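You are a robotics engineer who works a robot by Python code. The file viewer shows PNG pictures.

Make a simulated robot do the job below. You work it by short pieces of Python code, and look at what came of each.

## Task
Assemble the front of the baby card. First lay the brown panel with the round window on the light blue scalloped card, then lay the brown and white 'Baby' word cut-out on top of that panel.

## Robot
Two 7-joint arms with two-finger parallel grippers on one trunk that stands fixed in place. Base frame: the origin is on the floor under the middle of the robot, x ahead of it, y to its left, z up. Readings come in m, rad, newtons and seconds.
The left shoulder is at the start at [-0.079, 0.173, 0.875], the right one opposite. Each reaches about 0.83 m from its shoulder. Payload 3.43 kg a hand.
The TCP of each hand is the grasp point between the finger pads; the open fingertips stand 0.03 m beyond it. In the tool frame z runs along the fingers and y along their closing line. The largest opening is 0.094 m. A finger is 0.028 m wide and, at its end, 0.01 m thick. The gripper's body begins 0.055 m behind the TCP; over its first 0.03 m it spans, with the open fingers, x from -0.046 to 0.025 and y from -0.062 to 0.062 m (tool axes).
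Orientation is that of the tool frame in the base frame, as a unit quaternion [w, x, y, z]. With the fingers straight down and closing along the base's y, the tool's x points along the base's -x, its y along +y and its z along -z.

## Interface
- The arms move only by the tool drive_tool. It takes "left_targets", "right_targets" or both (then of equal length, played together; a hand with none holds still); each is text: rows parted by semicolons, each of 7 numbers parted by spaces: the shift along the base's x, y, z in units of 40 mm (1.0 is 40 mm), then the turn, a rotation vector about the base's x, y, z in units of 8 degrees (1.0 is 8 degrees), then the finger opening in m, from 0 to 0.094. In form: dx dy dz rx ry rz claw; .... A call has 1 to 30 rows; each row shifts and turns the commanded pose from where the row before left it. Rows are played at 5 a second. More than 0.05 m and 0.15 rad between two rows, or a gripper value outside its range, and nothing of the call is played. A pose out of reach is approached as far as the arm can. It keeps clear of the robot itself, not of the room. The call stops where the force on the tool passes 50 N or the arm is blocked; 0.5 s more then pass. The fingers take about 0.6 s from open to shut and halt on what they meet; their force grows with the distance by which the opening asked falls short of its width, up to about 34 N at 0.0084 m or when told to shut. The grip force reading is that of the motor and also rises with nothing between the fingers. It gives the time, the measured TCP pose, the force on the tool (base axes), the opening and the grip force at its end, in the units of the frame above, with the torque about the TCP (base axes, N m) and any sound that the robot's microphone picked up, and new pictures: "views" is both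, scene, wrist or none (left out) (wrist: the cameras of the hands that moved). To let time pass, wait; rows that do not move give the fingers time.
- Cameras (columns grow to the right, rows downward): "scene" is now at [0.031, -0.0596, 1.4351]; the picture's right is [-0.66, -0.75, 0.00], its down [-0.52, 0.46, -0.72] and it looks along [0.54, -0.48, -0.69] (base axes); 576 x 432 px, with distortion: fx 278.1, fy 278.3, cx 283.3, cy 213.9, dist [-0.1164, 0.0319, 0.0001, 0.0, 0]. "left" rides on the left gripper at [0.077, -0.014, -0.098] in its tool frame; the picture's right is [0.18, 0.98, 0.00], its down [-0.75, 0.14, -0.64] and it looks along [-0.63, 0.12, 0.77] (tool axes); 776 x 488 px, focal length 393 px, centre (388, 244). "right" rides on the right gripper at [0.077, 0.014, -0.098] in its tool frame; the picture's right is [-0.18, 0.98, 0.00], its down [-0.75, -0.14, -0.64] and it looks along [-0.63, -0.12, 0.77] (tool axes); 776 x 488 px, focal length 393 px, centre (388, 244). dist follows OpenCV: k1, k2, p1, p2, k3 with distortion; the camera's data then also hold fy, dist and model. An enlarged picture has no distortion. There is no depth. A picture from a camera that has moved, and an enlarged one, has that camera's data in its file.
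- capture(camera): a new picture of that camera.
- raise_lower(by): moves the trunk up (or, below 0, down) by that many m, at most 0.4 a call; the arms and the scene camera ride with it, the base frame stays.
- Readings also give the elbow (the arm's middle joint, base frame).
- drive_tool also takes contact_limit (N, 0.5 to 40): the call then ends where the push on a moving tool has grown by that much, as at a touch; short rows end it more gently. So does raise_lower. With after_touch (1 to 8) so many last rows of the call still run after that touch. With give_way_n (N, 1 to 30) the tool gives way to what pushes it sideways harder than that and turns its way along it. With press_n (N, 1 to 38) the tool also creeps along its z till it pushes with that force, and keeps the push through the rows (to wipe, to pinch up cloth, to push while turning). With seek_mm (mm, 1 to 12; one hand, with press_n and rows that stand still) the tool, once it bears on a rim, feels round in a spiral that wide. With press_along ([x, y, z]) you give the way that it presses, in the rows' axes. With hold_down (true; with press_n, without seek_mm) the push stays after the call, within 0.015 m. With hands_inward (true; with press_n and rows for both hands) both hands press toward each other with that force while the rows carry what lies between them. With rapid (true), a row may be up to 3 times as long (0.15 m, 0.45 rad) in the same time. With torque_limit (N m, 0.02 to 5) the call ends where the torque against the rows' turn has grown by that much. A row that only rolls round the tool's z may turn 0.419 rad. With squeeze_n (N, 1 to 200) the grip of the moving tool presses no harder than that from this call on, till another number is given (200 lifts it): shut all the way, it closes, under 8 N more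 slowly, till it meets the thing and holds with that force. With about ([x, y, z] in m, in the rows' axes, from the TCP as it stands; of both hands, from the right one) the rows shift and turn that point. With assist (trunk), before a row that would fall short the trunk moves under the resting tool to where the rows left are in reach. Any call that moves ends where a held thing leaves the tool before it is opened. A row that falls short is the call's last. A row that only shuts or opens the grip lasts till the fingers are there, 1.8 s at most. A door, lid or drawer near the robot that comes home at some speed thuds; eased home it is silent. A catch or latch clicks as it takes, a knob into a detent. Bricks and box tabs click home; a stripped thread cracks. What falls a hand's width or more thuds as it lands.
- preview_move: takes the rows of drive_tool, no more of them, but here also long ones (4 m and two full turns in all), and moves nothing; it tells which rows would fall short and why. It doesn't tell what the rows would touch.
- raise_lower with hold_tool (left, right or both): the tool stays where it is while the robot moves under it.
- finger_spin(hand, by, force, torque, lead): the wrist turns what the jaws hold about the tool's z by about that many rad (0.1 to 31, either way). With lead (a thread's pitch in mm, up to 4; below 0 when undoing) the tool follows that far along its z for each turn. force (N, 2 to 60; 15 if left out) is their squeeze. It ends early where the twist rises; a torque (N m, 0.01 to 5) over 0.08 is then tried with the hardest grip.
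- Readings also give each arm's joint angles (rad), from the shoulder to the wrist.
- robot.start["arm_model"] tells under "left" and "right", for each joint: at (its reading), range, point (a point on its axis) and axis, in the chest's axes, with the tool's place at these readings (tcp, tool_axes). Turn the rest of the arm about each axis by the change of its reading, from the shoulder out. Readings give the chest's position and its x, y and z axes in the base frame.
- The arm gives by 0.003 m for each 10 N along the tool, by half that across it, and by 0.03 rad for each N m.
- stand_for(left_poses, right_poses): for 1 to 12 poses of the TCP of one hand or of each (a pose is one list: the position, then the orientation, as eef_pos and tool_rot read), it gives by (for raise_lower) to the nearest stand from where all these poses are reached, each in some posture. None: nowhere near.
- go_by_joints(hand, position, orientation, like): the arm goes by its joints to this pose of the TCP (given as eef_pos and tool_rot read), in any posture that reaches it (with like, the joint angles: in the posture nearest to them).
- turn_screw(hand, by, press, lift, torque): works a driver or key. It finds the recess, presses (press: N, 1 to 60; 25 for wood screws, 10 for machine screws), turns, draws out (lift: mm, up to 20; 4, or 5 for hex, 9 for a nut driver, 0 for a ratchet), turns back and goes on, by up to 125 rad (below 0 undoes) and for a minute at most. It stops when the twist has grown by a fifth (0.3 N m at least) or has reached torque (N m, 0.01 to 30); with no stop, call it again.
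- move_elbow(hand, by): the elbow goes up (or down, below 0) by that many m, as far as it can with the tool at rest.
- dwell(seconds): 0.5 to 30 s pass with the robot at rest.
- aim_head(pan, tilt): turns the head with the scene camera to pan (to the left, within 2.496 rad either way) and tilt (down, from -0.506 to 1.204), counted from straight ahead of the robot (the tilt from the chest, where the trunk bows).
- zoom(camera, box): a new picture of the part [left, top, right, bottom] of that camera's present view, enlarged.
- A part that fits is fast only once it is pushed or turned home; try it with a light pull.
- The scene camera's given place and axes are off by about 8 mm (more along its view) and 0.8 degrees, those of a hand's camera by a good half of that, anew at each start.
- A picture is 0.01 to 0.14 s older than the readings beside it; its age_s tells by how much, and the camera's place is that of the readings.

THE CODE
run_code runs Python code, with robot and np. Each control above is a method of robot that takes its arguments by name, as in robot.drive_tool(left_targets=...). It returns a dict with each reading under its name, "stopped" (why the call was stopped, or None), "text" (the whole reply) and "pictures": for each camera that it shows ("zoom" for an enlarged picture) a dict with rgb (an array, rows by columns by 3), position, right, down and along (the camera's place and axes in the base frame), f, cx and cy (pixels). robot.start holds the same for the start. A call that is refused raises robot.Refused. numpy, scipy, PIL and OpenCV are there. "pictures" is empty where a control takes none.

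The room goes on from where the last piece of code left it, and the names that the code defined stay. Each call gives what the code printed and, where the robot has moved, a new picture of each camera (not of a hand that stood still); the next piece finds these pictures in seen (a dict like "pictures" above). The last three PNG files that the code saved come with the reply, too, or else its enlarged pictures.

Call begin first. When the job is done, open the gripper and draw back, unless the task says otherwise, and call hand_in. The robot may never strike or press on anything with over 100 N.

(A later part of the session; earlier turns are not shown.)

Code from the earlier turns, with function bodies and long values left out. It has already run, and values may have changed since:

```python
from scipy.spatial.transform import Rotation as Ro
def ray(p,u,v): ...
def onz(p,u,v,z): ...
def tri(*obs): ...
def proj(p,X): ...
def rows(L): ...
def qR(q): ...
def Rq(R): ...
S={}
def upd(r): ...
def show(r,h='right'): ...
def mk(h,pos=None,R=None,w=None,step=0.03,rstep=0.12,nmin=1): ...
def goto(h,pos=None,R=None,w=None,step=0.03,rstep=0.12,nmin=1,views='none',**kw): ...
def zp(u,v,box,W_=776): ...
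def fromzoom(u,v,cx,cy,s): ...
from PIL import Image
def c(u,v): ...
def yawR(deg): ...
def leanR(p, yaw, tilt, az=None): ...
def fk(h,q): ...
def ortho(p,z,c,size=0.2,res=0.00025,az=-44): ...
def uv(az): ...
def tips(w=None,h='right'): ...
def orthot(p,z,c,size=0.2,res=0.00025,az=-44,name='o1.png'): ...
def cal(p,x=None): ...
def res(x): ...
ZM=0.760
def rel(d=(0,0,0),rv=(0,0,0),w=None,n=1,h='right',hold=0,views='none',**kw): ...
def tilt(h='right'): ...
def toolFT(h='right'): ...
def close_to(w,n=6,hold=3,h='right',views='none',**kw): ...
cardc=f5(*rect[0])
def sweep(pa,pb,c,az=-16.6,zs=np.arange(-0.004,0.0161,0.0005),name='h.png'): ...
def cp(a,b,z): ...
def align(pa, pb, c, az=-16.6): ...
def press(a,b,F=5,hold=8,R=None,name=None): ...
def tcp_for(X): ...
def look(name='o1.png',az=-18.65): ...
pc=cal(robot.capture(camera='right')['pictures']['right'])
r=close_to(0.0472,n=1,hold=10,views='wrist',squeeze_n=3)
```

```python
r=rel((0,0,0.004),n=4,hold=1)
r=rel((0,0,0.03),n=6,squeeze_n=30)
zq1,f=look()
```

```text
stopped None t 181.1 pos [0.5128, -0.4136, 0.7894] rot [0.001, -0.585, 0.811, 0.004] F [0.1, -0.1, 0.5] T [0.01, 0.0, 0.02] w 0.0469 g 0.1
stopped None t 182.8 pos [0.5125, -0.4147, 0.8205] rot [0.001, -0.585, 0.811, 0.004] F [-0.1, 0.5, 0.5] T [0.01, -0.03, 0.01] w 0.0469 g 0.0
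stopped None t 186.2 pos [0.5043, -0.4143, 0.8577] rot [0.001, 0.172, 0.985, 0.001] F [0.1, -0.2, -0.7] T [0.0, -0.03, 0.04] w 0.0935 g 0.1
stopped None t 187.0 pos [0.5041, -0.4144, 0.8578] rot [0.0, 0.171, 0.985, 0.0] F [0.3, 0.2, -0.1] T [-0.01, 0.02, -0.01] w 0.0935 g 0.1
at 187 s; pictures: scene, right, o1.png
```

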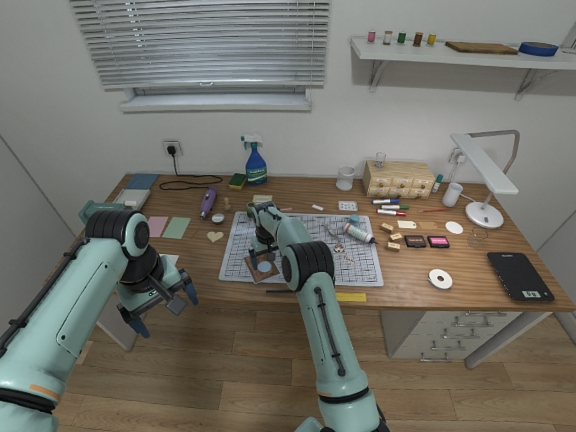

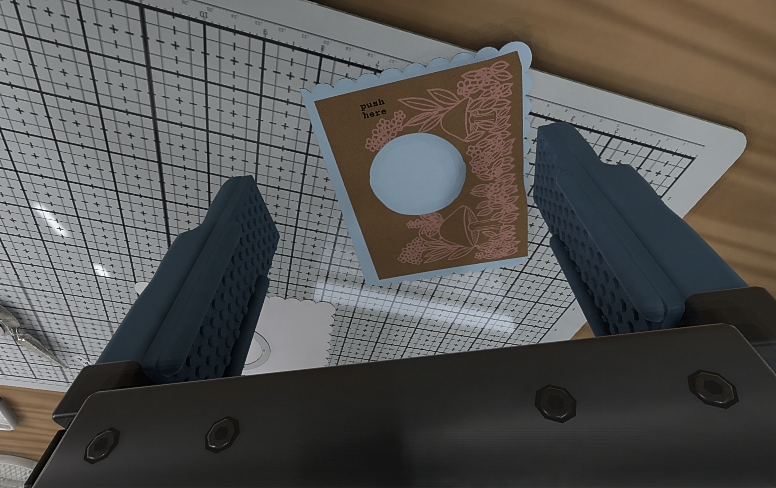

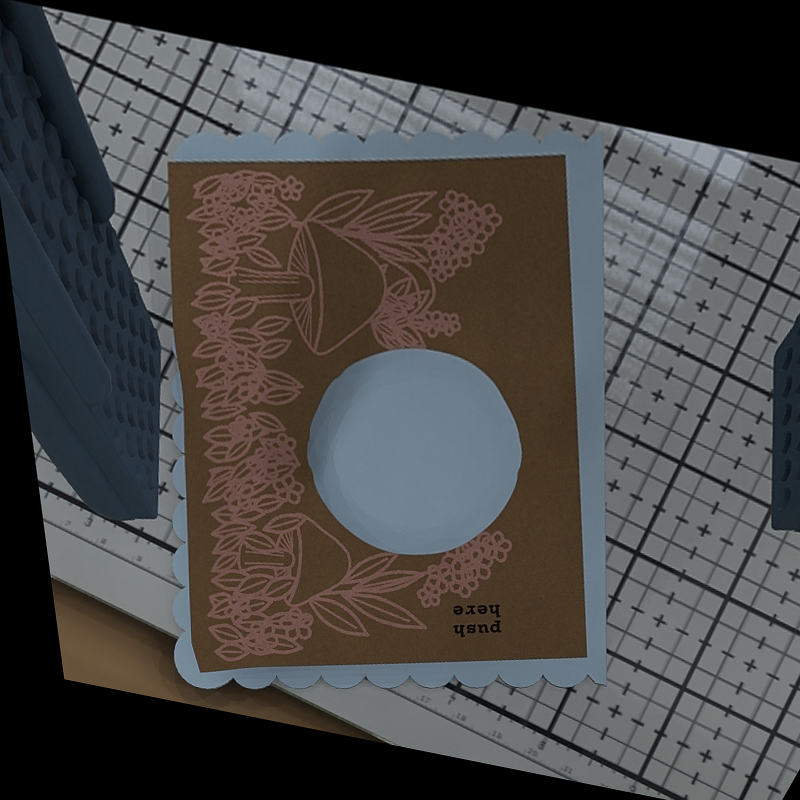

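```python
wc=f(415,452); print(wc)
psi=-33.65; Rn=leanR(None,psi,6,psi)*Ro.from_euler('x',-0.4,degrees=True); print(Rn.apply([0,1,0]))
w=0.067
tipc=wc+(0.001+w/2)*uv(psi+90); tipc[2]=0.7557+0.0015+0.014
p=tipc-Rn.apply([0,0,0.03]); print(p)
r=goto('right',p+[0,0,0.02],Rn,w=w); r=rel(hold=4)
r=goto('right',p,Rn,w=w,step=0.008); r=rel(hold=2,views='wrist'); print(tilt())
f=orthot(cal(r['pictures']['right']),ZM+0.001,cardc,az=-18.65)
```

```text
[ 0.5458 -0.4222  0.761 ]
[0.5535 0.8328 0.0069]
[ 0.5622 -0.3919  0.801 ]
stopped None t 188.2 pos [0.5633, -0.392, 0.8215] rot [0.049, 0.292, 0.955, -0.011] F [-0.8, 0.8, 0.0] T [0.05, -0.04, -0.01] w 0.0674 g 0.0
stopped None t 189.3 pos [0.5633, -0.392, 0.8216] rot [0.049, 0.292, 0.955, -0.011] F [-0.2, 0.7, 0.7] T [-0.01, 0.0, -0.01] w 0.0674 g 0.1
stopped None t 190.6 pos [0.5612, -0.3914, 0.8028] rot [0.052, 0.288, 0.956, -0.011] F [-0.3, 0.3, 0.4] T [-0.01, 0.01, -0.02] w 0.0674 g 0.0
stopped None t 191.2 pos [0.5612, -0.3913, 0.8027] rot [0.052, 0.288, 0.956, -0.011] F [1.0, 0.5, 0.2] T [0.02, 0.04, -0.01] w 0.0674 g 0.0
xz -0.1058 yz 0.0089
at 191 s; pictures: scene, right, o1.png
```

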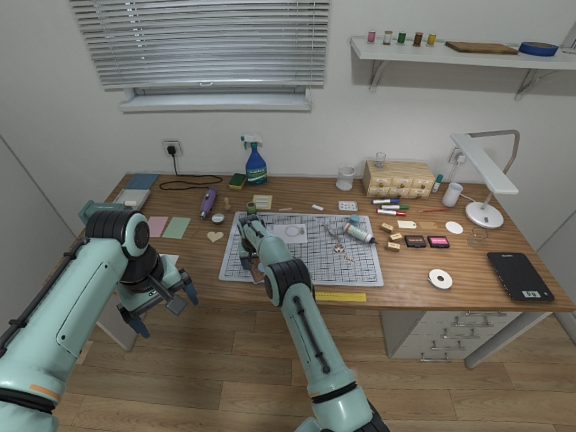

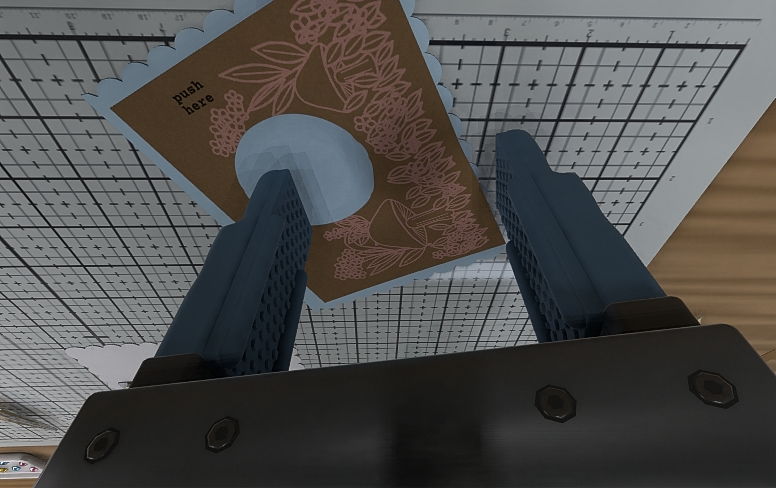

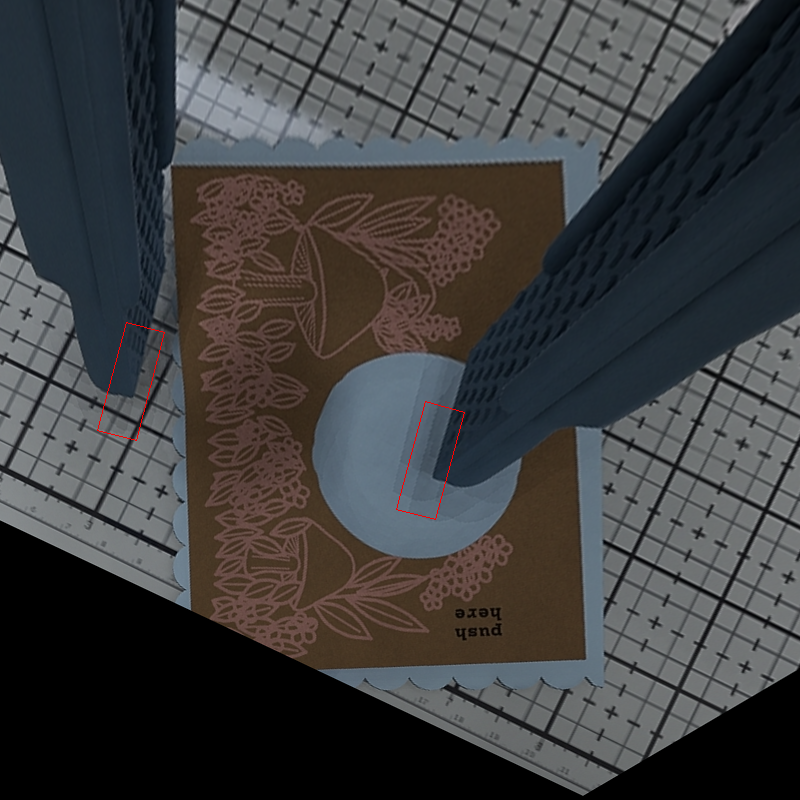

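```python
r=rel(0.002*uv(psi),n=1,hold=2)
r=rel((0,0,-0.019),n=19,contact_limit=2.5); print(tilt())
for i in range(5):
    r=rel((0,0,-0.0005),hold=4,views='none'); print(r['right_mean force'],toolFT())
    if r['right_mean force'][2]>1.2: break
pc=cal(robot.capture(camera='right')['pictures']['right'])
f=orthot(pc,ZM+0.001,cardc,az=-18.65)
z=robot.zoom(camera='right',box=[430,130,560,230]);Image.fromarray(z['pictures']['zoom']['rgb']).save('a.png')
```

```text
stopped None t 191.9 pos [0.5616, -0.3929, 0.8017] rot [0.052, 0.288, 0.956, -0.011] F [-0.5, 0.0, 0.1] T [0.01, -0.01, -0.01] w 0.0674 g 0.1
stopped stopped in row 19 (right hand): the force on the tool changed by as much as was asked; the commanded pose now lies on the row's line, as far along as the tool got t 196.3 pos [0.5654, -0.3926, 0.7883] rot [0.051, 0.287, 0.956, -0.016] F [0.3, -0.2, 1.4] T [-0.03, 0.02, 0.01] w 0.0674 g 0.2
xz -0.1068 yz -0.0013
stopped None t 197.3 pos [0.5651, -0.3927, 0.7884] rot [0.053, 0.287, 0.956, -0.012] F [1.0, 0.2, 2.7] T [-0.05, 0.05, -0.01] w 0.0674 g 0.0
[0.08, 0.07, 2.53] ('F', array([-1.01,  0.74, -2.6 ]), 'T', array([0.07 , 0.014, 0.003]))
at 197 s; pictures: scene, right, o1.png, a.png
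```

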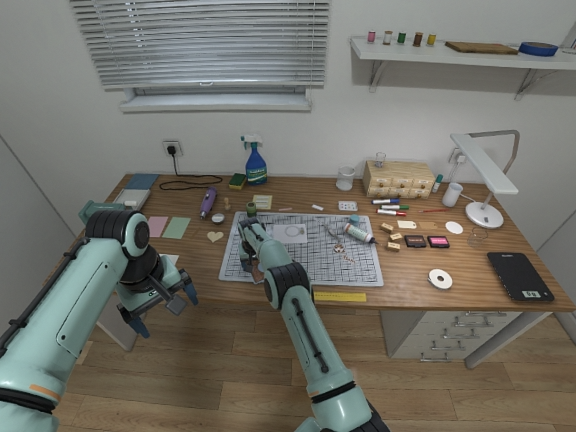

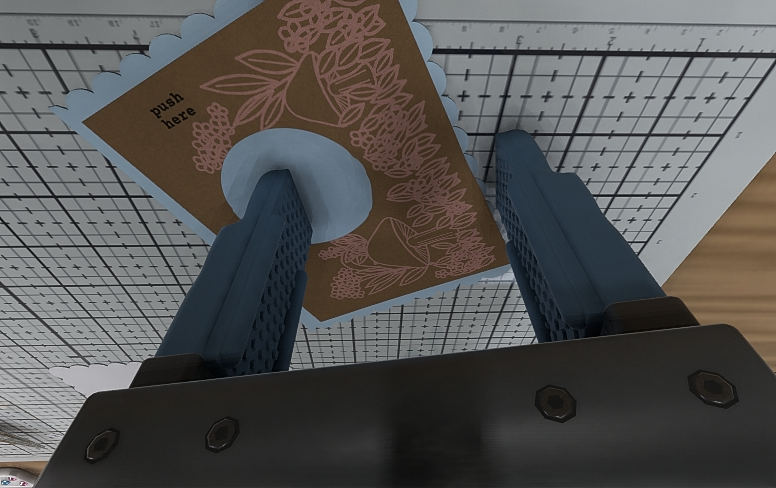

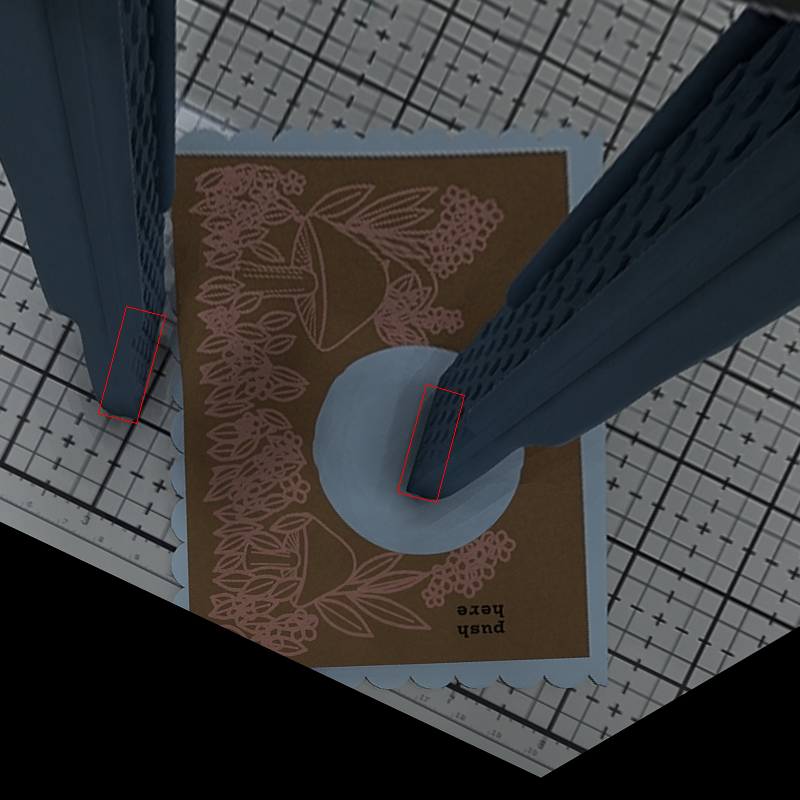

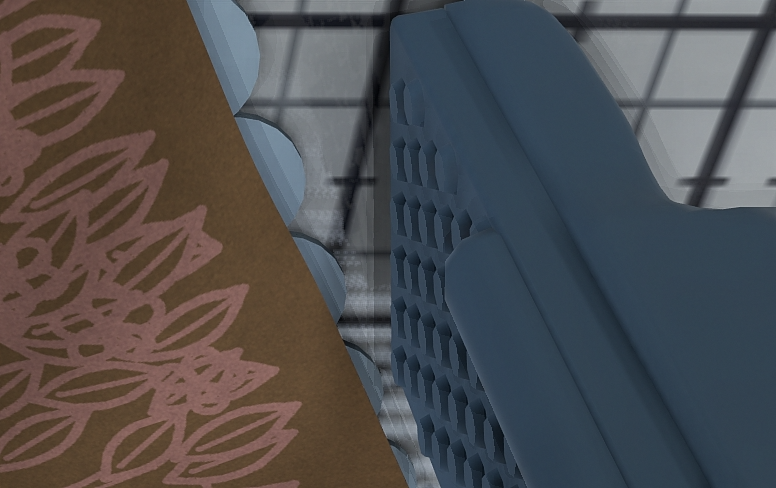

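```python
r=rel(hold=2,squeeze_n=3)
r=close_to(0.0622,n=1,hold=8,views='wrist',squeeze_n=3); print(toolFT())
f=orthot(cal(r['pictures']['right']),ZM+0.001,cardc,az=-18.65)
```

```text
stopped None t 198.0 pos [0.5651, -0.3927, 0.7884] rot [0.053, 0.287, 0.956, -0.012] F [1.1, 0.1, 4.2] T [-0.08, 0.09, 0.01] w 0.0674 g 0.1
stopped None t 200.4 pos [0.5627, -0.392, 0.787] rot [0.052, 0.287, 0.956, -0.013] F [0.5, 0.6, 1.1] T [-0.01, 0.01, 0.0] w 0.0624 g 0.1
('F', array([-0.2 ,  0.78, -1.08]), 'T', array([ 0.014,  0.003, -0.001]))
at 200 s; pictures: scene, right, o1.png
```

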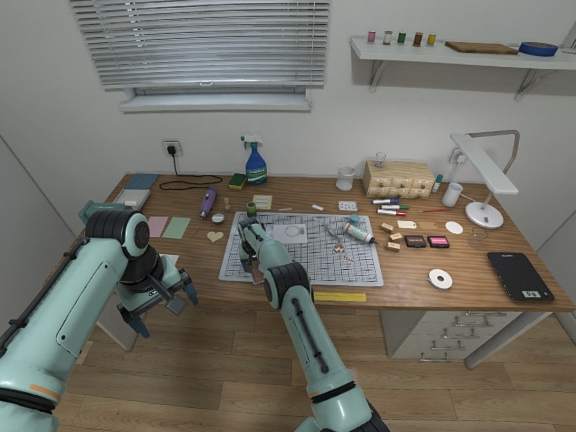

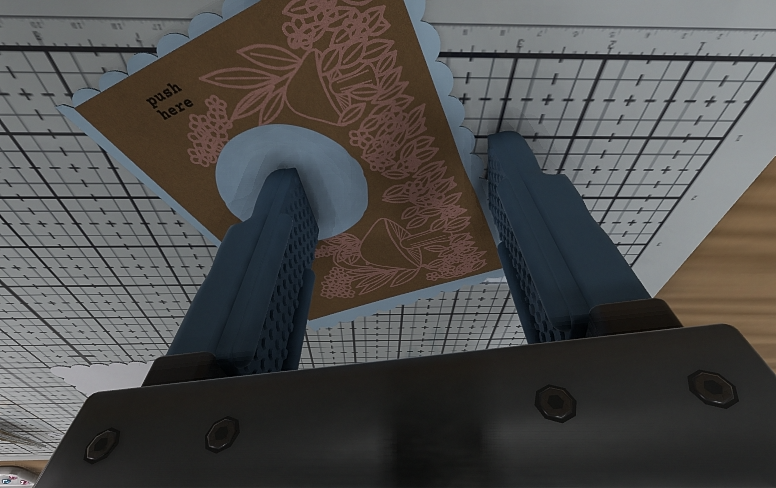

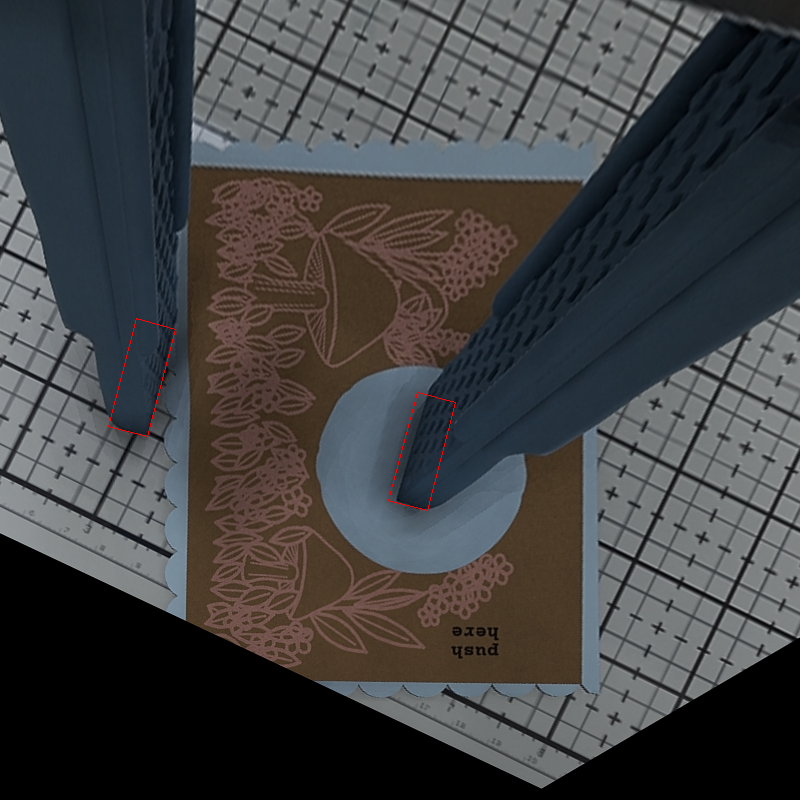

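```python
r=rel((0,0,0.004),n=4,hold=1)
r=rel((0,0,0.03),n=6,squeeze_n=30)
zq1,f=look()
```

```text
stopped None t 201.6 pos [0.5633, -0.3921, 0.7904] rot [0.053, 0.287, 0.956, -0.012] F [0.0, 0.8, 0.2] T [0.01, -0.01, 0.02] w 0.0623 g 0.0
stopped None t 203.2 pos [0.5632, -0.3929, 0.8206] rot [0.052, 0.287, 0.956, -0.014] F [-0.1, -0.6, 0.0] T [0.01, 0.02, -0.02] w 0.0623 g 0.1
stopped None t 204.4 pos [0.5048, -0.4141, 0.859] rot [0.001, 0.174, 0.985, 0.003] F [-0.1, 0.8, -0.4] T [0.02, -0.01, 0.01] w 0.0941 g 0.1
stopped None t 205.2 pos [0.5049, -0.4142, 0.8593] rot [0.0, 0.174, 0.985, 0.004] F [0.6, 0.2, -0.1] T [0.0, 0.0, 0.01] w 0.0941 g 0.1
at 205 s; pictures: scene, right, o1.png
```

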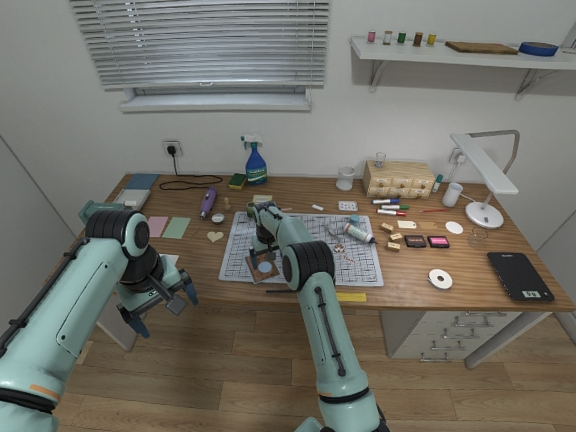

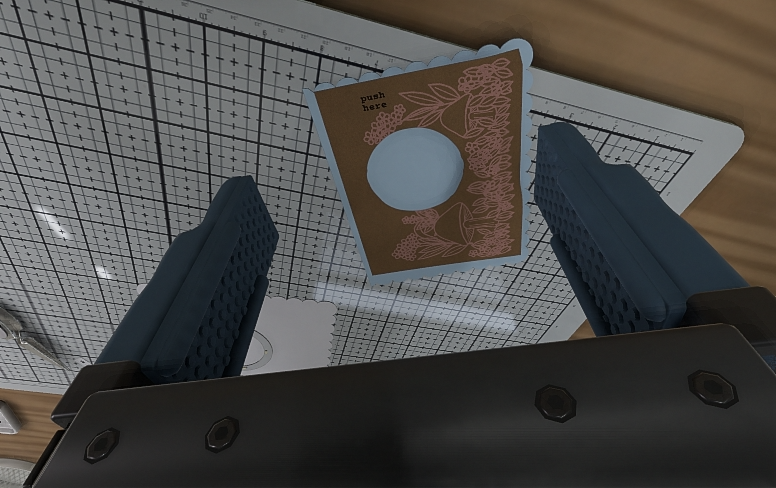

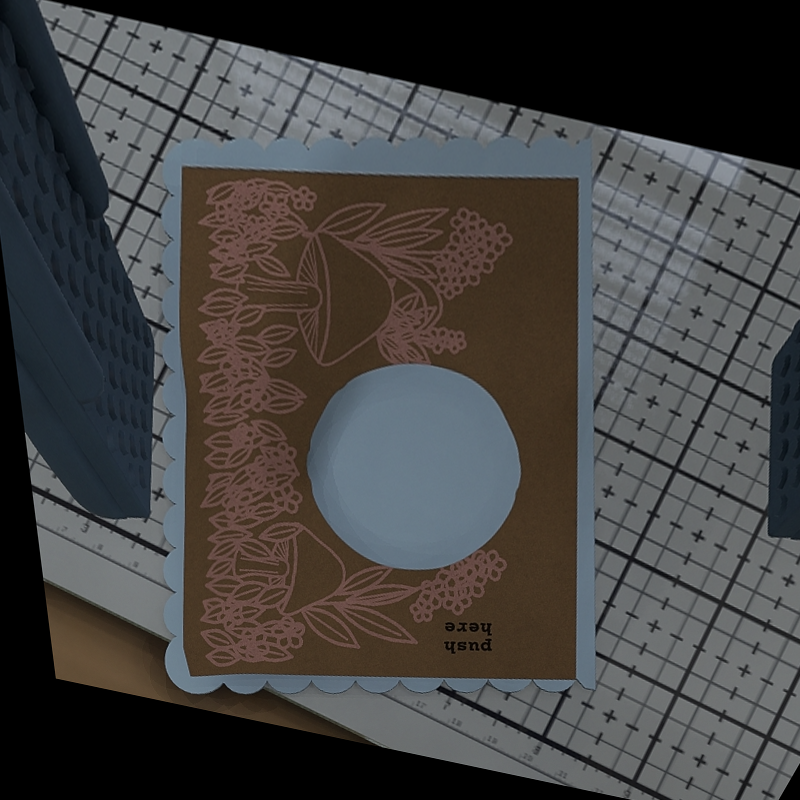

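```python
PTL=f(578,178); PTR=f(576,680); PBL=f(183,166); WC=f(413,467); print(PTL,PTR,PBL,WC)
r=goto('right',[0.44,-0.52,0.88],yawR(-10),w=0.094,step=0.02)
p=[0.315,-0.665,0.85]
print(robot.preview_move(right_targets=rows(mk('right',p,yawR(15),0.094)))['text'])
r=goto('right',p,yawR(15),step=0.02); r=rel(hold=2,views='wrist'); pw=cal(r['pictures']['right'])
u,v=proj(pw,[0.345,-0.68,ZM]); print(u,v)
zw=cal(robot.zoom(camera='right',box=[int(u-130),int(v-85),int(u+130),int(v+85)])['pictures']['zoom'])
im,fw=ortho(zw,ZM,[0.345,-0.68],size=0.1,res=0.000125,az=-75); Image.fromarray(im).save('o1.png')
```

```text
[ 0.5977 -0.4827  0.761 ] [ 0.4789 -0.4421  0.761 ] [ 0.6321 -0.3901  0.761 ] [ 0.5424 -0.4205  0.761 ]
stopped None t 207.3 pos [0.4399, -0.5201, 0.8808] rot [-0.001, 0.087, 0.996, 0.0] F [0.8, 0.5, -0.1] T [-0.03, 0.0, -0.04] w 0.0941 g 0.1
every row is in reach
stopped None t 210.0 pos [0.3171, -0.6661, 0.8493] rot [0.003, -0.128, 0.992, -0.003] F [-0.2, 0.1, -0.3] T [0.0, 0.02, -0.01] w 0.0941 g 0.1
stopped None t 210.6 pos [0.3169, -0.6647, 0.8509] rot [0.002, -0.128, 0.992, -0.003] F [0.1, 0.6, -0.5] T [-0.02, -0.02, 0.02] w 0.0941 g 0.1
360.2478085265235 167.53235793008122
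at 211 s; pictures: scene, right, o1.png
```

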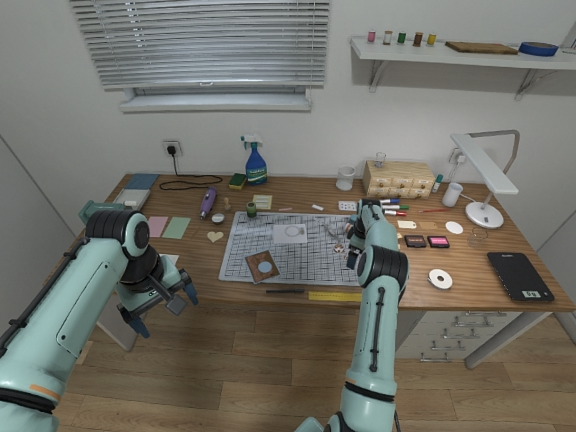

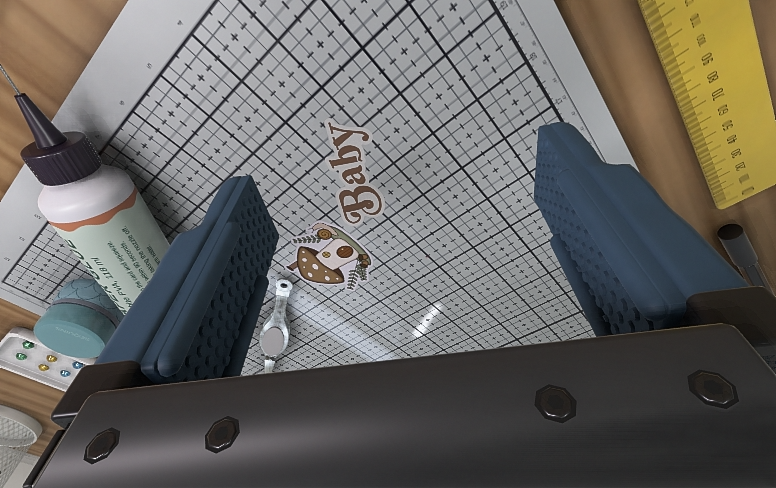

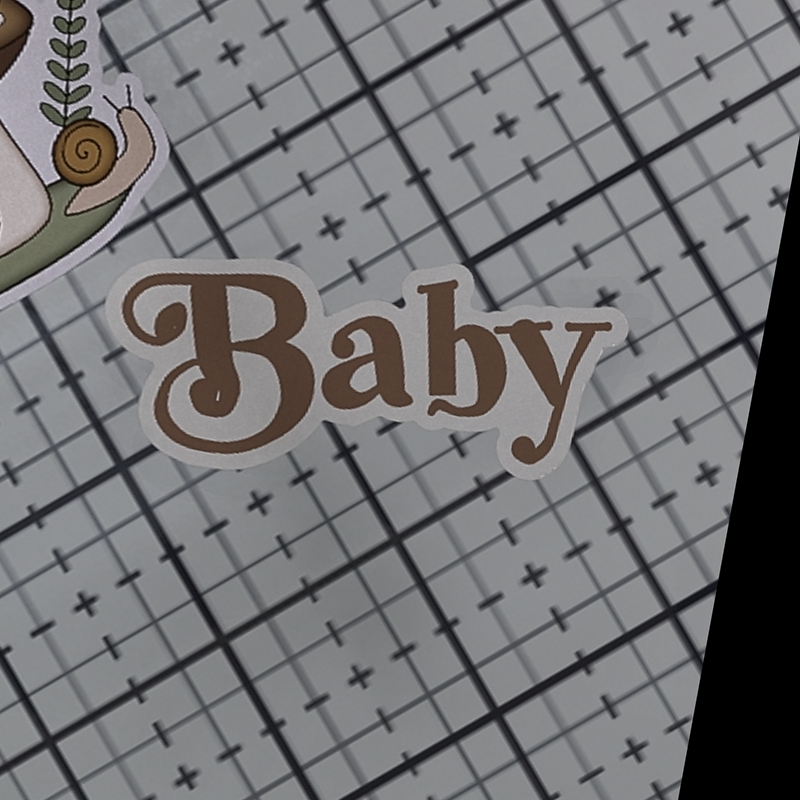

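```python
gw=fw(335,367); print(gw)
psw=13.4
for z in (0.785,0.80,0.82):
    print(z,robot.preview_move(right_targets=rows(mk('right',[gw[0],gw[1],z],yawR(psw),0.045)))['text'])
ud=(PTR-PTL)/np.linalg.norm(PTR-PTL); azu=np.degrees(np.arctan2(ud[1],ud[0])); print(azu)
vd=uv(azu+90); print(vd)
wordc=PTL+0.037*ud-0.017*vd; pg=wordc-0.004*ud; print(wordc,pg)
for t in (0,3,5,7,9,12):
    R=leanR(None,azu-180,t,azu-180); p=np.array([pg[0],pg[1],0.758])-R.apply([0,0,0.03])
    print(t,robot.preview_move(right_targets=rows(mk('right',p,R,0.045)))['text'][:130])
```

```text
[ 0.3539 -0.6819  0.76  ]
0.785 right hand would fall short: row 3 (row 3: the arm is stretched; short by 0.025 m and 0.0 rad; no clear posture reaches the last pose from here; it does with the tool turned by [-0.506, -0.122, 0.0] rad about the base axes; with assist the robot looks for a place from which the rows are in reach)
0.8 right hand would fall short: row 3 (row 3: the arm is stretched; short by 0.02 m and 0.0 rad; no clear posture reaches the last pose from here; it does with the tool turned by [-0.506, -0.122, 0.0] rad about the base axes; with assist the robot looks for a place from which the rows are in reach)
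0.82 right hand would fall short: row 2 (row 2: the arm is stretched; short by 0.015 m and 0.0 rad; no clear posture reaches the last pose from here; it does with the tool turned by [-0.506, -0.122, 0.0] rad about the base axes; with assist the robot looks for a place from which the rows are in reach)
161.12173116984658
[-0.3236 -0.9462  0.    ]
[ 0.5682 -0.4547  0.761 ] [ 0.572 -0.456  0.761]
0 right hand would fall short: row 9, 10, 11, 12 (row 9: the arm is stretched; short by 0.019 m and 0.035 rad; no clear posture reac
3 right hand would fall short: row 10, 11, 12 (row 10: the arm is stretched; short by 0.017 m and 0.035 rad; no clear posture reache
5 right hand would fall short: row 11, 12 (row 11: the arm is stretched; short by 0.027 m and 0.052 rad; no clear posture reaches th
7 right hand would fall short: row 12 (row 12: the arm is stretched; short by 0.028 m and 0.052 rad; no clear posture reaches the la
9 right hand would fall short: row 12 (row 12: the arm is stretched; short by 0.006 m and 0.017 rad; no clear posture reaches the la
12 every row is in reach
at 211 s; pictures: scene
```

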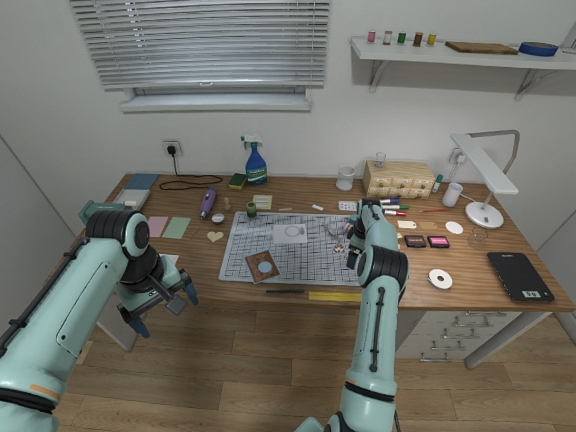

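```python
for d in (0.01,0.02,0.03,0.04):
    q=gw-d*uv(-53)
    print('shift',d,robot.preview_move(right_targets=rows(mk('right',[q[0],q[1],0.784],yawR(psw),0.045)))['text'][:110])
for t in (5,10,15,20):
    R=leanR(None,psw,t,psw); p=np.array([gw[0],gw[1],0.755])-R.apply([0,0,0.03])
    print('lean',t,robot.preview_move(right_targets=rows(mk('right',p,R,0.045)))['text'][:110])
for t in (3,5,8):
    R=leanR(None,psw,t,-53); p=np.array([gw[0],gw[1],0.755])-R.apply([0,0,0.03])
    print('radial lean',t,robot.preview_move(right_targets=rows(mk('right',p,R,0.045)))['text'][:110])
print(S['right_joint angles'],S['chest position'])
```

```text
shift 0.01 right hand would fall short: row 3 (row 3: the arm is stretched; short by 0.008 m and 0.0 rad; no clear postur
shift 0.02 every row is in reach
shift 0.03 every row is in reach
shift 0.04 every row is in reach
lean 5 right hand would fall short: row 3 (row 3: the arm is stretched; short by 0.014 m and 0.017 rad; no clear post
lean 10 every row is in reach
lean 15 every row is in reach
lean 20 every row is in reach
radial lean 3 right hand would fall short: row 3 (row 3: the arm is stretched; short by 0.005 m and 0.0 rad; no clear postur
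radial lean 5 every row is in reach
radial lean 8 every row is in reach
[0.937, 0.85, 0.024, 0.815, -0.176, 1.143, -1.148] [-0.0547, -0.0001, 1.0579]
at 211 s; pictures: scene
```

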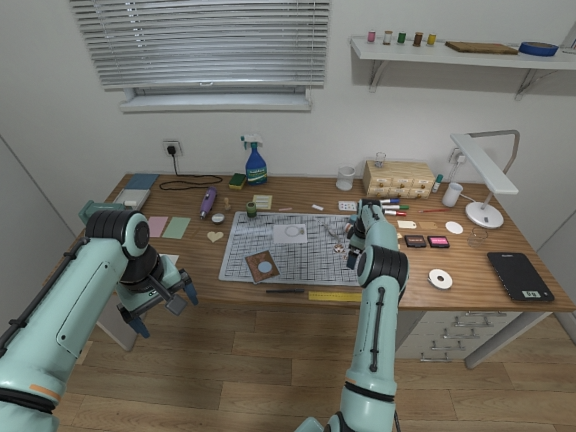

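```python
gc=fw(345,365)
Rd=leanR(None,-53,12,-53)
p=np.array([gc[0],gc[1],0.7557+0.012])-Rd.apply([0.014,0,0.03]); print(p)
print(robot.preview_move(right_targets=rows(mk('right',p-[0,0,0.014],Rd,0.0)))['text'])
r=goto('right',p+[0,0,0.04],Rd,w=0.0,squeeze_n=30); r=rel(hold=3)
r=goto('right',p,Rd,step=0.008); r=rel(hold=2,views='wrist')
f=orthot(cal(r['pictures']['right']),ZM,[0.345,-0.68],size=0.16,res=0.0002,az=-75)
```

```text
[ 0.3573 -0.6884  0.8   ]
every row is in reach
stopped None t 213.2 pos [0.3548, -0.6896, 0.8383] rot [0.093, 0.444, 0.89, -0.044] F [-0.2, -0.7, -0.4] T [0.03, -0.01, -0.03] w 0.0 g 19.7
stopped None t 214.1 pos [0.3545, -0.6896, 0.8383] rot [0.092, 0.444, 0.89, -0.045] F [0.4, 0.6, 0.2] T [0.01, -0.02, 0.01] w 0.0 g 19.5
stopped None t 215.8 pos [0.3582, -0.6898, 0.8007] rot [0.097, 0.444, 0.89, -0.046] F [-0.8, 0.0, 0.3] T [0.0, -0.02, 0.0] w 0.0 g 19.4
stopped None t 216.4 pos [0.3581, -0.6899, 0.8007] rot [0.097, 0.444, 0.89, -0.046] F [-0.3, -0.7, 0.1] T [0.01, 0.02, -0.04] w 0.0 g 19.2
at 216 s; pictures: scene, right, o1.png
```

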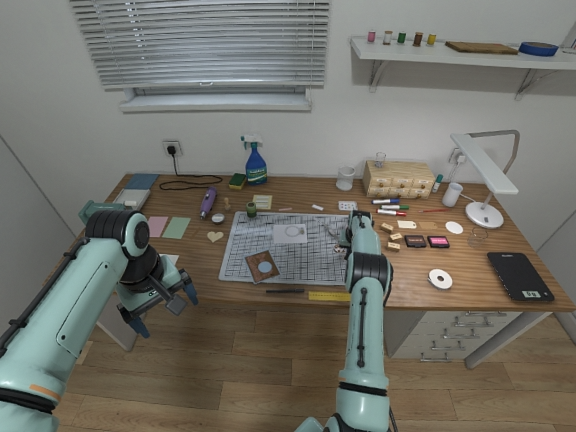

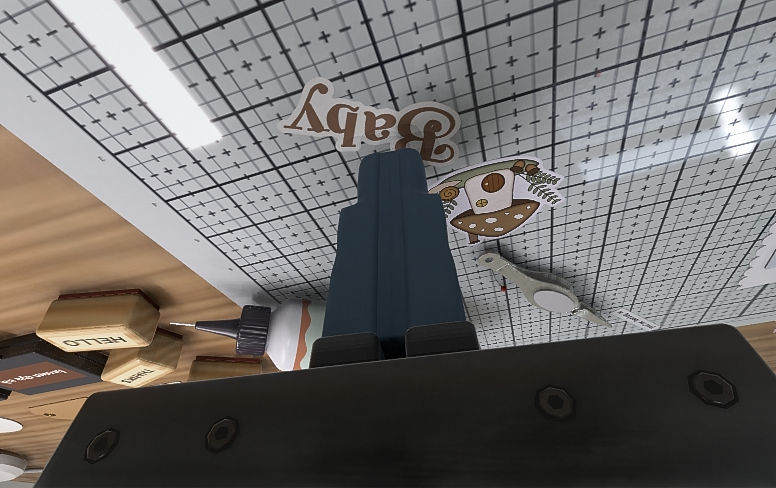

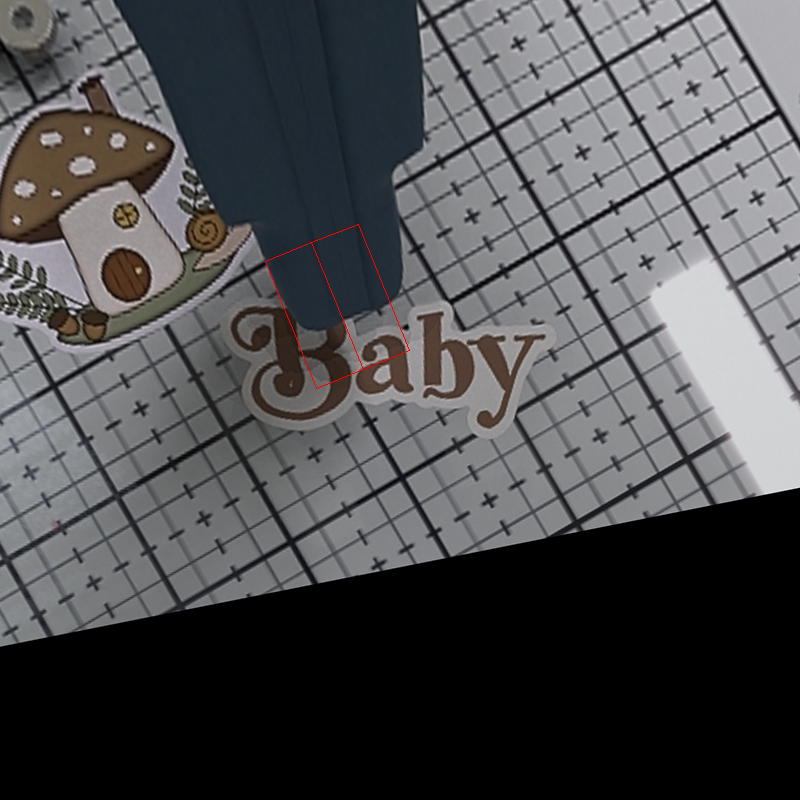

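```python
r=rel((0,0,-0.016),n=16,contact_limit=2.5); print(tilt())
for i in range(5):
    r=rel((0,0,-0.0005),hold=4,views='none'); print(r['right_mean force'],toolFT())
    if r['right_mean force'][2]>1.2: break
r=rel(0.010*uv(127),n=8,hold=3,views='wrist'); print(r['right_mean force'])
f=orthot(cal(r['pictures']['right']),ZM,[0.345,-0.68],size=0.16,res=0.0002,az=-75)
```

```text
stopped stopped in row 15 (right hand): the force on the tool changed by as much as was asked; the commanded pose now lies on the row's line, as far along as the tool got t 219.9 pos [0.3568, -0.6885, 0.7882] rot [0.097, 0.444, 0.89, -0.046] F [-0.1, 0.6, 0.7] T [-0.02, 0.03, -0.02] w 0.0 g 19.6
xz -0.2133 yz 0.0043
stopped None t 220.9 pos [0.357, -0.6886, 0.7883] rot [0.097, 0.444, 0.89, -0.046] F [0.4, 0.2, 1.0] T [-0.03, -0.04, 0.03] w 0.0 g 19.3
[-0.07, 0.24, 0.24] ('F', array([-0.29,  0.44, -0.96]), 'T', array([-0.02 , -0.048, -0.027]))
stopped None t 222.0 pos [0.3569, -0.6885, 0.7882] rot [0.097, 0.444, 0.89, -0.046] F [-0.6, 0.6, 2.2] T [0.01, 0.05, 0.03] w 0.0 g 19.3
[-0.05, 0.23, 1.88] ('F', array([ 0.35, -0.11, -2.33]), 'T', array([ 0.027,  0.038, -0.036]))
stopped None t 224.3 pos [0.352, -0.6812, 0.7886] rot [0.097, 0.444, 0.89, -0.046] F [0.4, 0.0, 2.7] T [0.04, 0.0, -0.01] w 0.0 g 19.5
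[0.42, -0.68, 2.71]
at 224 s; pictures: scene, right, o1.png
```

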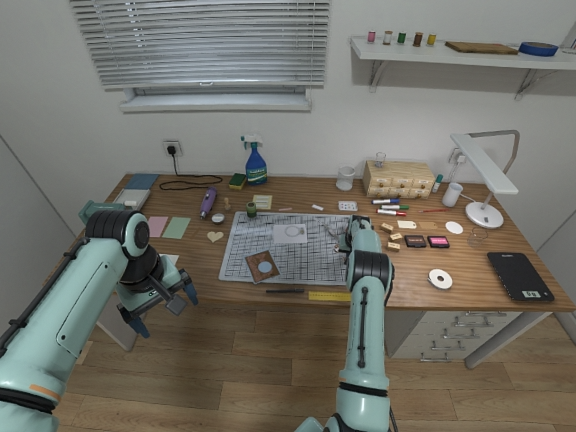

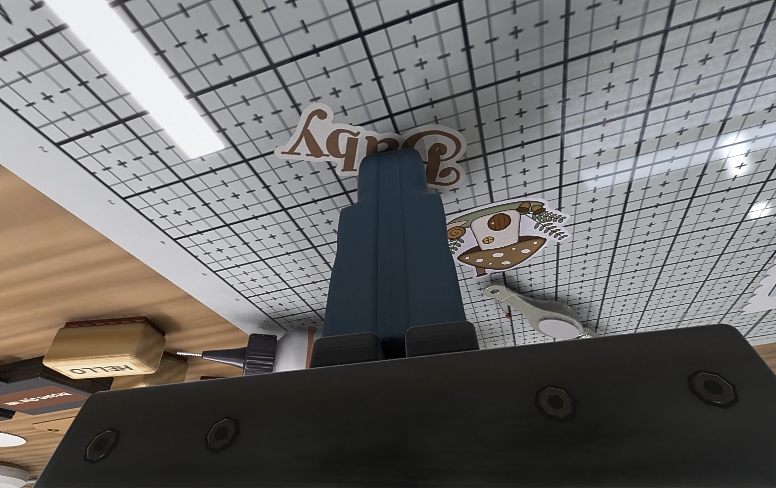

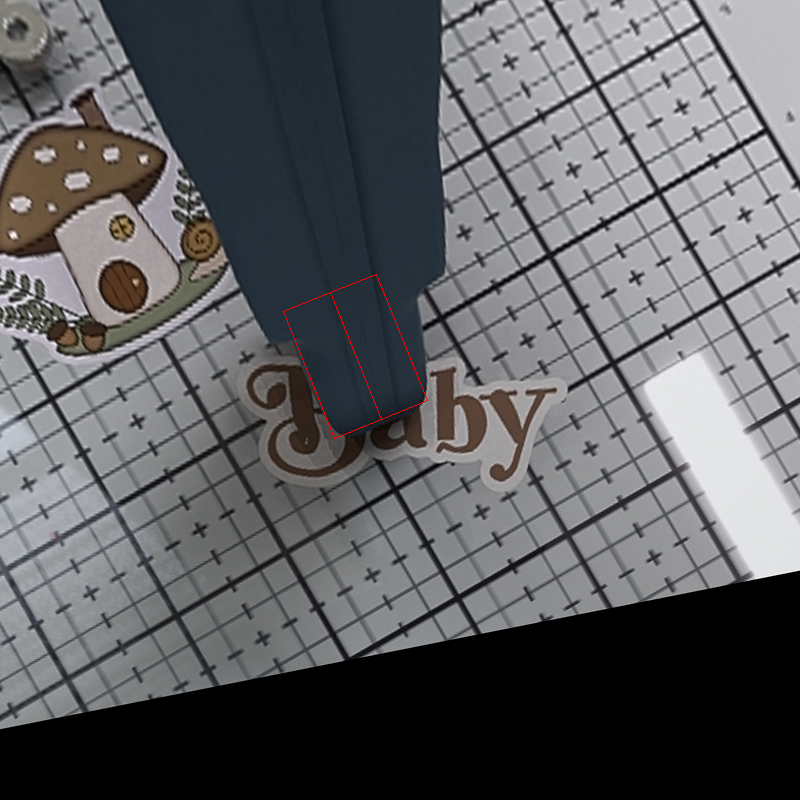

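```python
r=rel(0.022*uv(127),n=14,hold=2); print(r['right_mean force'])
r=rel((0,0,0.005),n=4); r=rel((0,0,0.025),n=4)
g2=gw+0.031*uv(127)
r=goto('right',[g2[0],g2[1],0.82],yawR(psw),w=0.045); r=rel(hold=2)
r=goto('right',[g2[0],g2[1],0.802],yawR(psw),w=0.045,step=0.008); r=rel(hold=3,views='wrist'); print(tilt())
zw=cal(robot.zoom(camera='right',box=[260,80,540,270])['pictures']['zoom'])
fw=orthot(zw,ZM,g2,size=0.1,res=0.000125,az=-76.6)
```

```text
stopped None t 227.6 pos [0.3405, -0.663, 0.7886] rot [0.097, 0.443, 0.89, -0.047] F [-0.6, -1.3, 3.1] T [-0.01, 0.01, -0.02] w 0.0 g 19.6
[0.29, -0.42, 2.68]
stopped None t 228.9 pos [0.3399, -0.6626, 0.7919] rot [0.096, 0.443, 0.89, -0.046] F [-0.1, -0.4, -0.4] T [-0.02, -0.02, 0.0] w 0.0 g 19.4
stopped None t 230.1 pos [0.3394, -0.663, 0.8171] rot [0.096, 0.443, 0.89, -0.046] F [-0.2, -0.3, 0.4] T [-0.01, 0.02, -0.01] w 0.0 g 19.4
stopped None t 232.6 pos [0.3345, -0.6555, 0.8211] rot [0.002, -0.118, 0.993, -0.002] F [-0.6, 0.5, -0.6] T [0.0, 0.03, 0.0] w 0.0453 g 0.0
stopped None t 233.2 pos [0.3347, -0.6553, 0.8211] rot [0.001, -0.118, 0.993, -0.002] F [-0.1, 0.2, -0.2] T [-0.02, 0.03, -0.01] w 0.0453 g 0.0
stopped None t 234.5 pos [0.3375, -0.6587, 0.802] rot [-0.002, -0.117, 0.993, 0.002] F [-0.6, -0.1, -0.6] T [-0.01, -0.02, -0.02] w 0.0453 g 0.1
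stopped None t 235.4 pos [0.3374, -0.6588, 0.8019] rot [-0.001, -0.117, 0.993, 0.001] F [0.2, -0.2, -0.8] T [-0.01, 0.03, 0.03] w 0.0453 g 0.1
xz 0.0018 yz 0.0022
at 235 s; pictures: scene, right, o1.png
```

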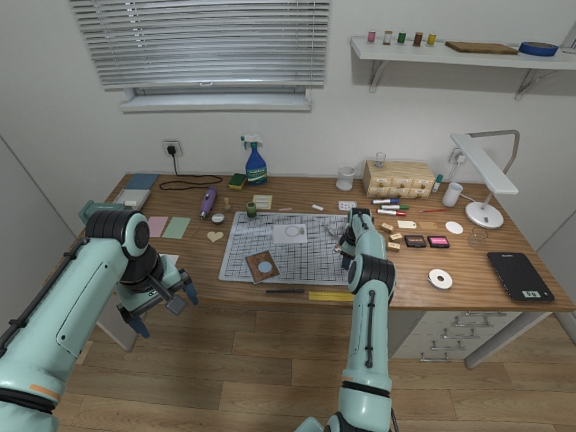

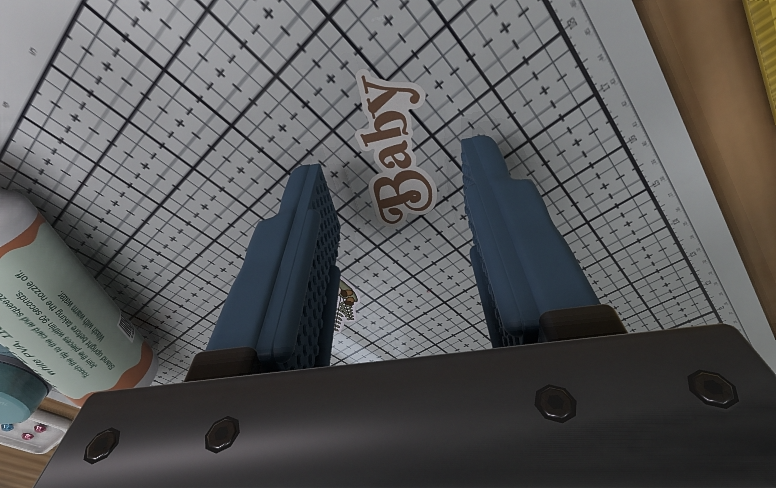

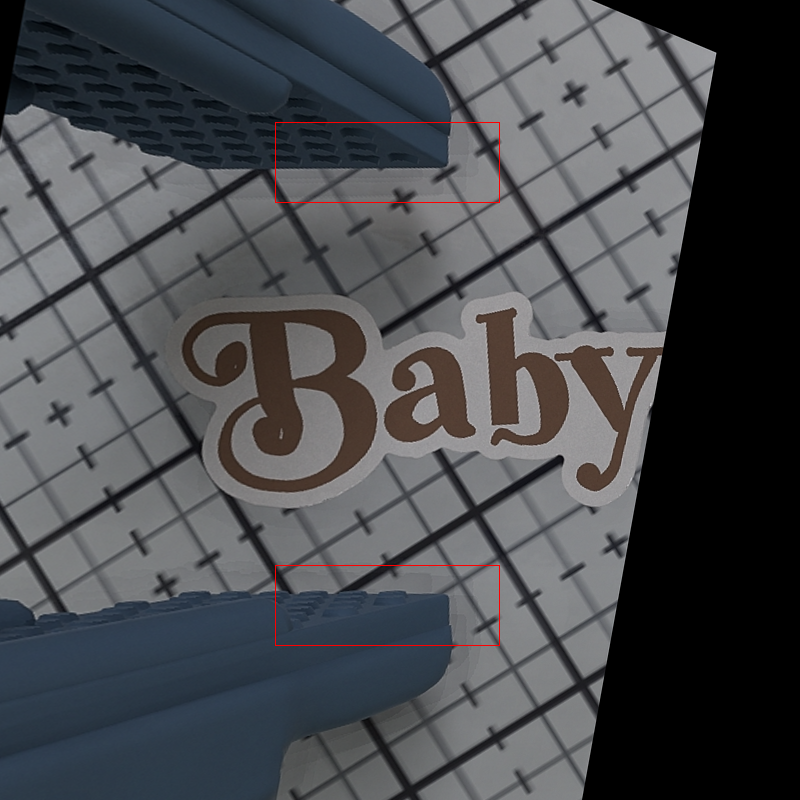

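```python
r=rel(0.002*uv(103.4),w=0.039,hold=4)
r=rel((0,0,-0.02),n=20,contact_limit=2.5); print(tilt())
for i in range(7):
    r=rel((0,0,-0.0005),hold=4,views='none'); print(r['right_mean force'],toolFT(),tilt())
    if r['right_mean force'][2]>2.5: break
r=close_to(0.032,n=1,hold=8,squeeze_n=4); print(r['right_mean force'],toolFT(),tilt())
zw=cal(robot.zoom(camera='right',box=[280,70,520,260])['pictures']['zoom']); Image.fromarray(zw['rgb']).save('a.png')
fw=orthot(zw,ZM,g2,size=0.1,res=0.000125,az=-76.6)
```

```text
stopped None t 236.5 pos [0.3355, -0.6576, 0.8008] rot [-0.001, -0.116, 0.993, 0.001] F [-0.9, 0.9, -0.4] T [-0.03, -0.01, 0.02] w 0.0392 g 0.0
stopped stopped in row 19 (right hand): the force on the tool changed by as much as was asked; the commanded pose now lies on the row's line, as far along as the tool got t 240.9 pos [0.3354, -0.6573, 0.7863] rot [-0.001, -0.117, 0.993, 0.001] F [0.0, -0.2, 0.2] T [-0.03, 0.0, -0.03] w 0.0392 g 0.0
xz 0.0018 yz 0.0022
stopped None t 242.0 pos [0.3353, -0.6575, 0.7862] rot [0.0, -0.117, 0.993, 0.001] F [1.9, 1.7, 2.1] T [-0.01, -0.08, 0.04] w 0.0393 g 0.0
[0.59, 1.57, 1.95] ('F', array([-2.24,  1.22, -2.1 ]), 'T', array([ 0.028, -0.075, -0.04 ])) xz -0.0002 yz 0.0020
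stopped None t 243.1 pos [0.3352, -0.6576, 0.7862] rot [-0.001, -0.117, 0.993, 0.001] F [0.4, 0.2, 2.1] T [-0.02, -0.04, 0.04] w 0.0394 g 0.1
[0.57, 1.05, 2.38] ('F', array([-0.43,  0.11, -2.1 ]), 'T', array([ 0.029, -0.034, -0.04 ])) xz 0.0018 yz 0.0022
stopped None t 244.2 pos [0.3352, -0.6576, 0.7862] rot [-0.001, -0.117, 0.993, 0.001] F [-0.1, 0.8, 2.6] T [-0.03, -0.02, 0.02] w 0.0394 g 0.0
[-0.22, 0.5, 2.09] ('F', array([-0.08,  0.81, -2.6 ]), 'T', array([ 0.034, -0.012, -0.02 ])) xz 0.0018 yz 0.0022
stopped None t 245.3 pos [0.3352, -0.6576, 0.7862] rot [0.0, -0.117, 0.993, 0.0] F [-0.1, 0.4, 4.9] T [-0.03, -0.09, 0.0] w 0.0394 g 0.1
[-0.43, 0.94, 3.8] ('F', array([ 0.  ,  0.41, -4.9 ]), 'T', array([ 0.05 , -0.081,  0.   ])) xz 0.0000 yz 0.0000
stopped None t 247.5 pos [0.3352, -0.6576, 0.7862] rot [0.0, -0.117, 0.993, 0.0] F [0.1, -0.4, 4.5] T [0.04, 0.02, 0.02] w 0.0321 g 1.0
[0.07, 0.7, 4.26] ('F', array([-0.  , -0.41, -4.5 ]), 'T', array([-0.044,  0.01 , -0.02 ])) xz 0.0000 yz 0.0000
at 248 s; pictures: scene, right, a.png, o1.png
```

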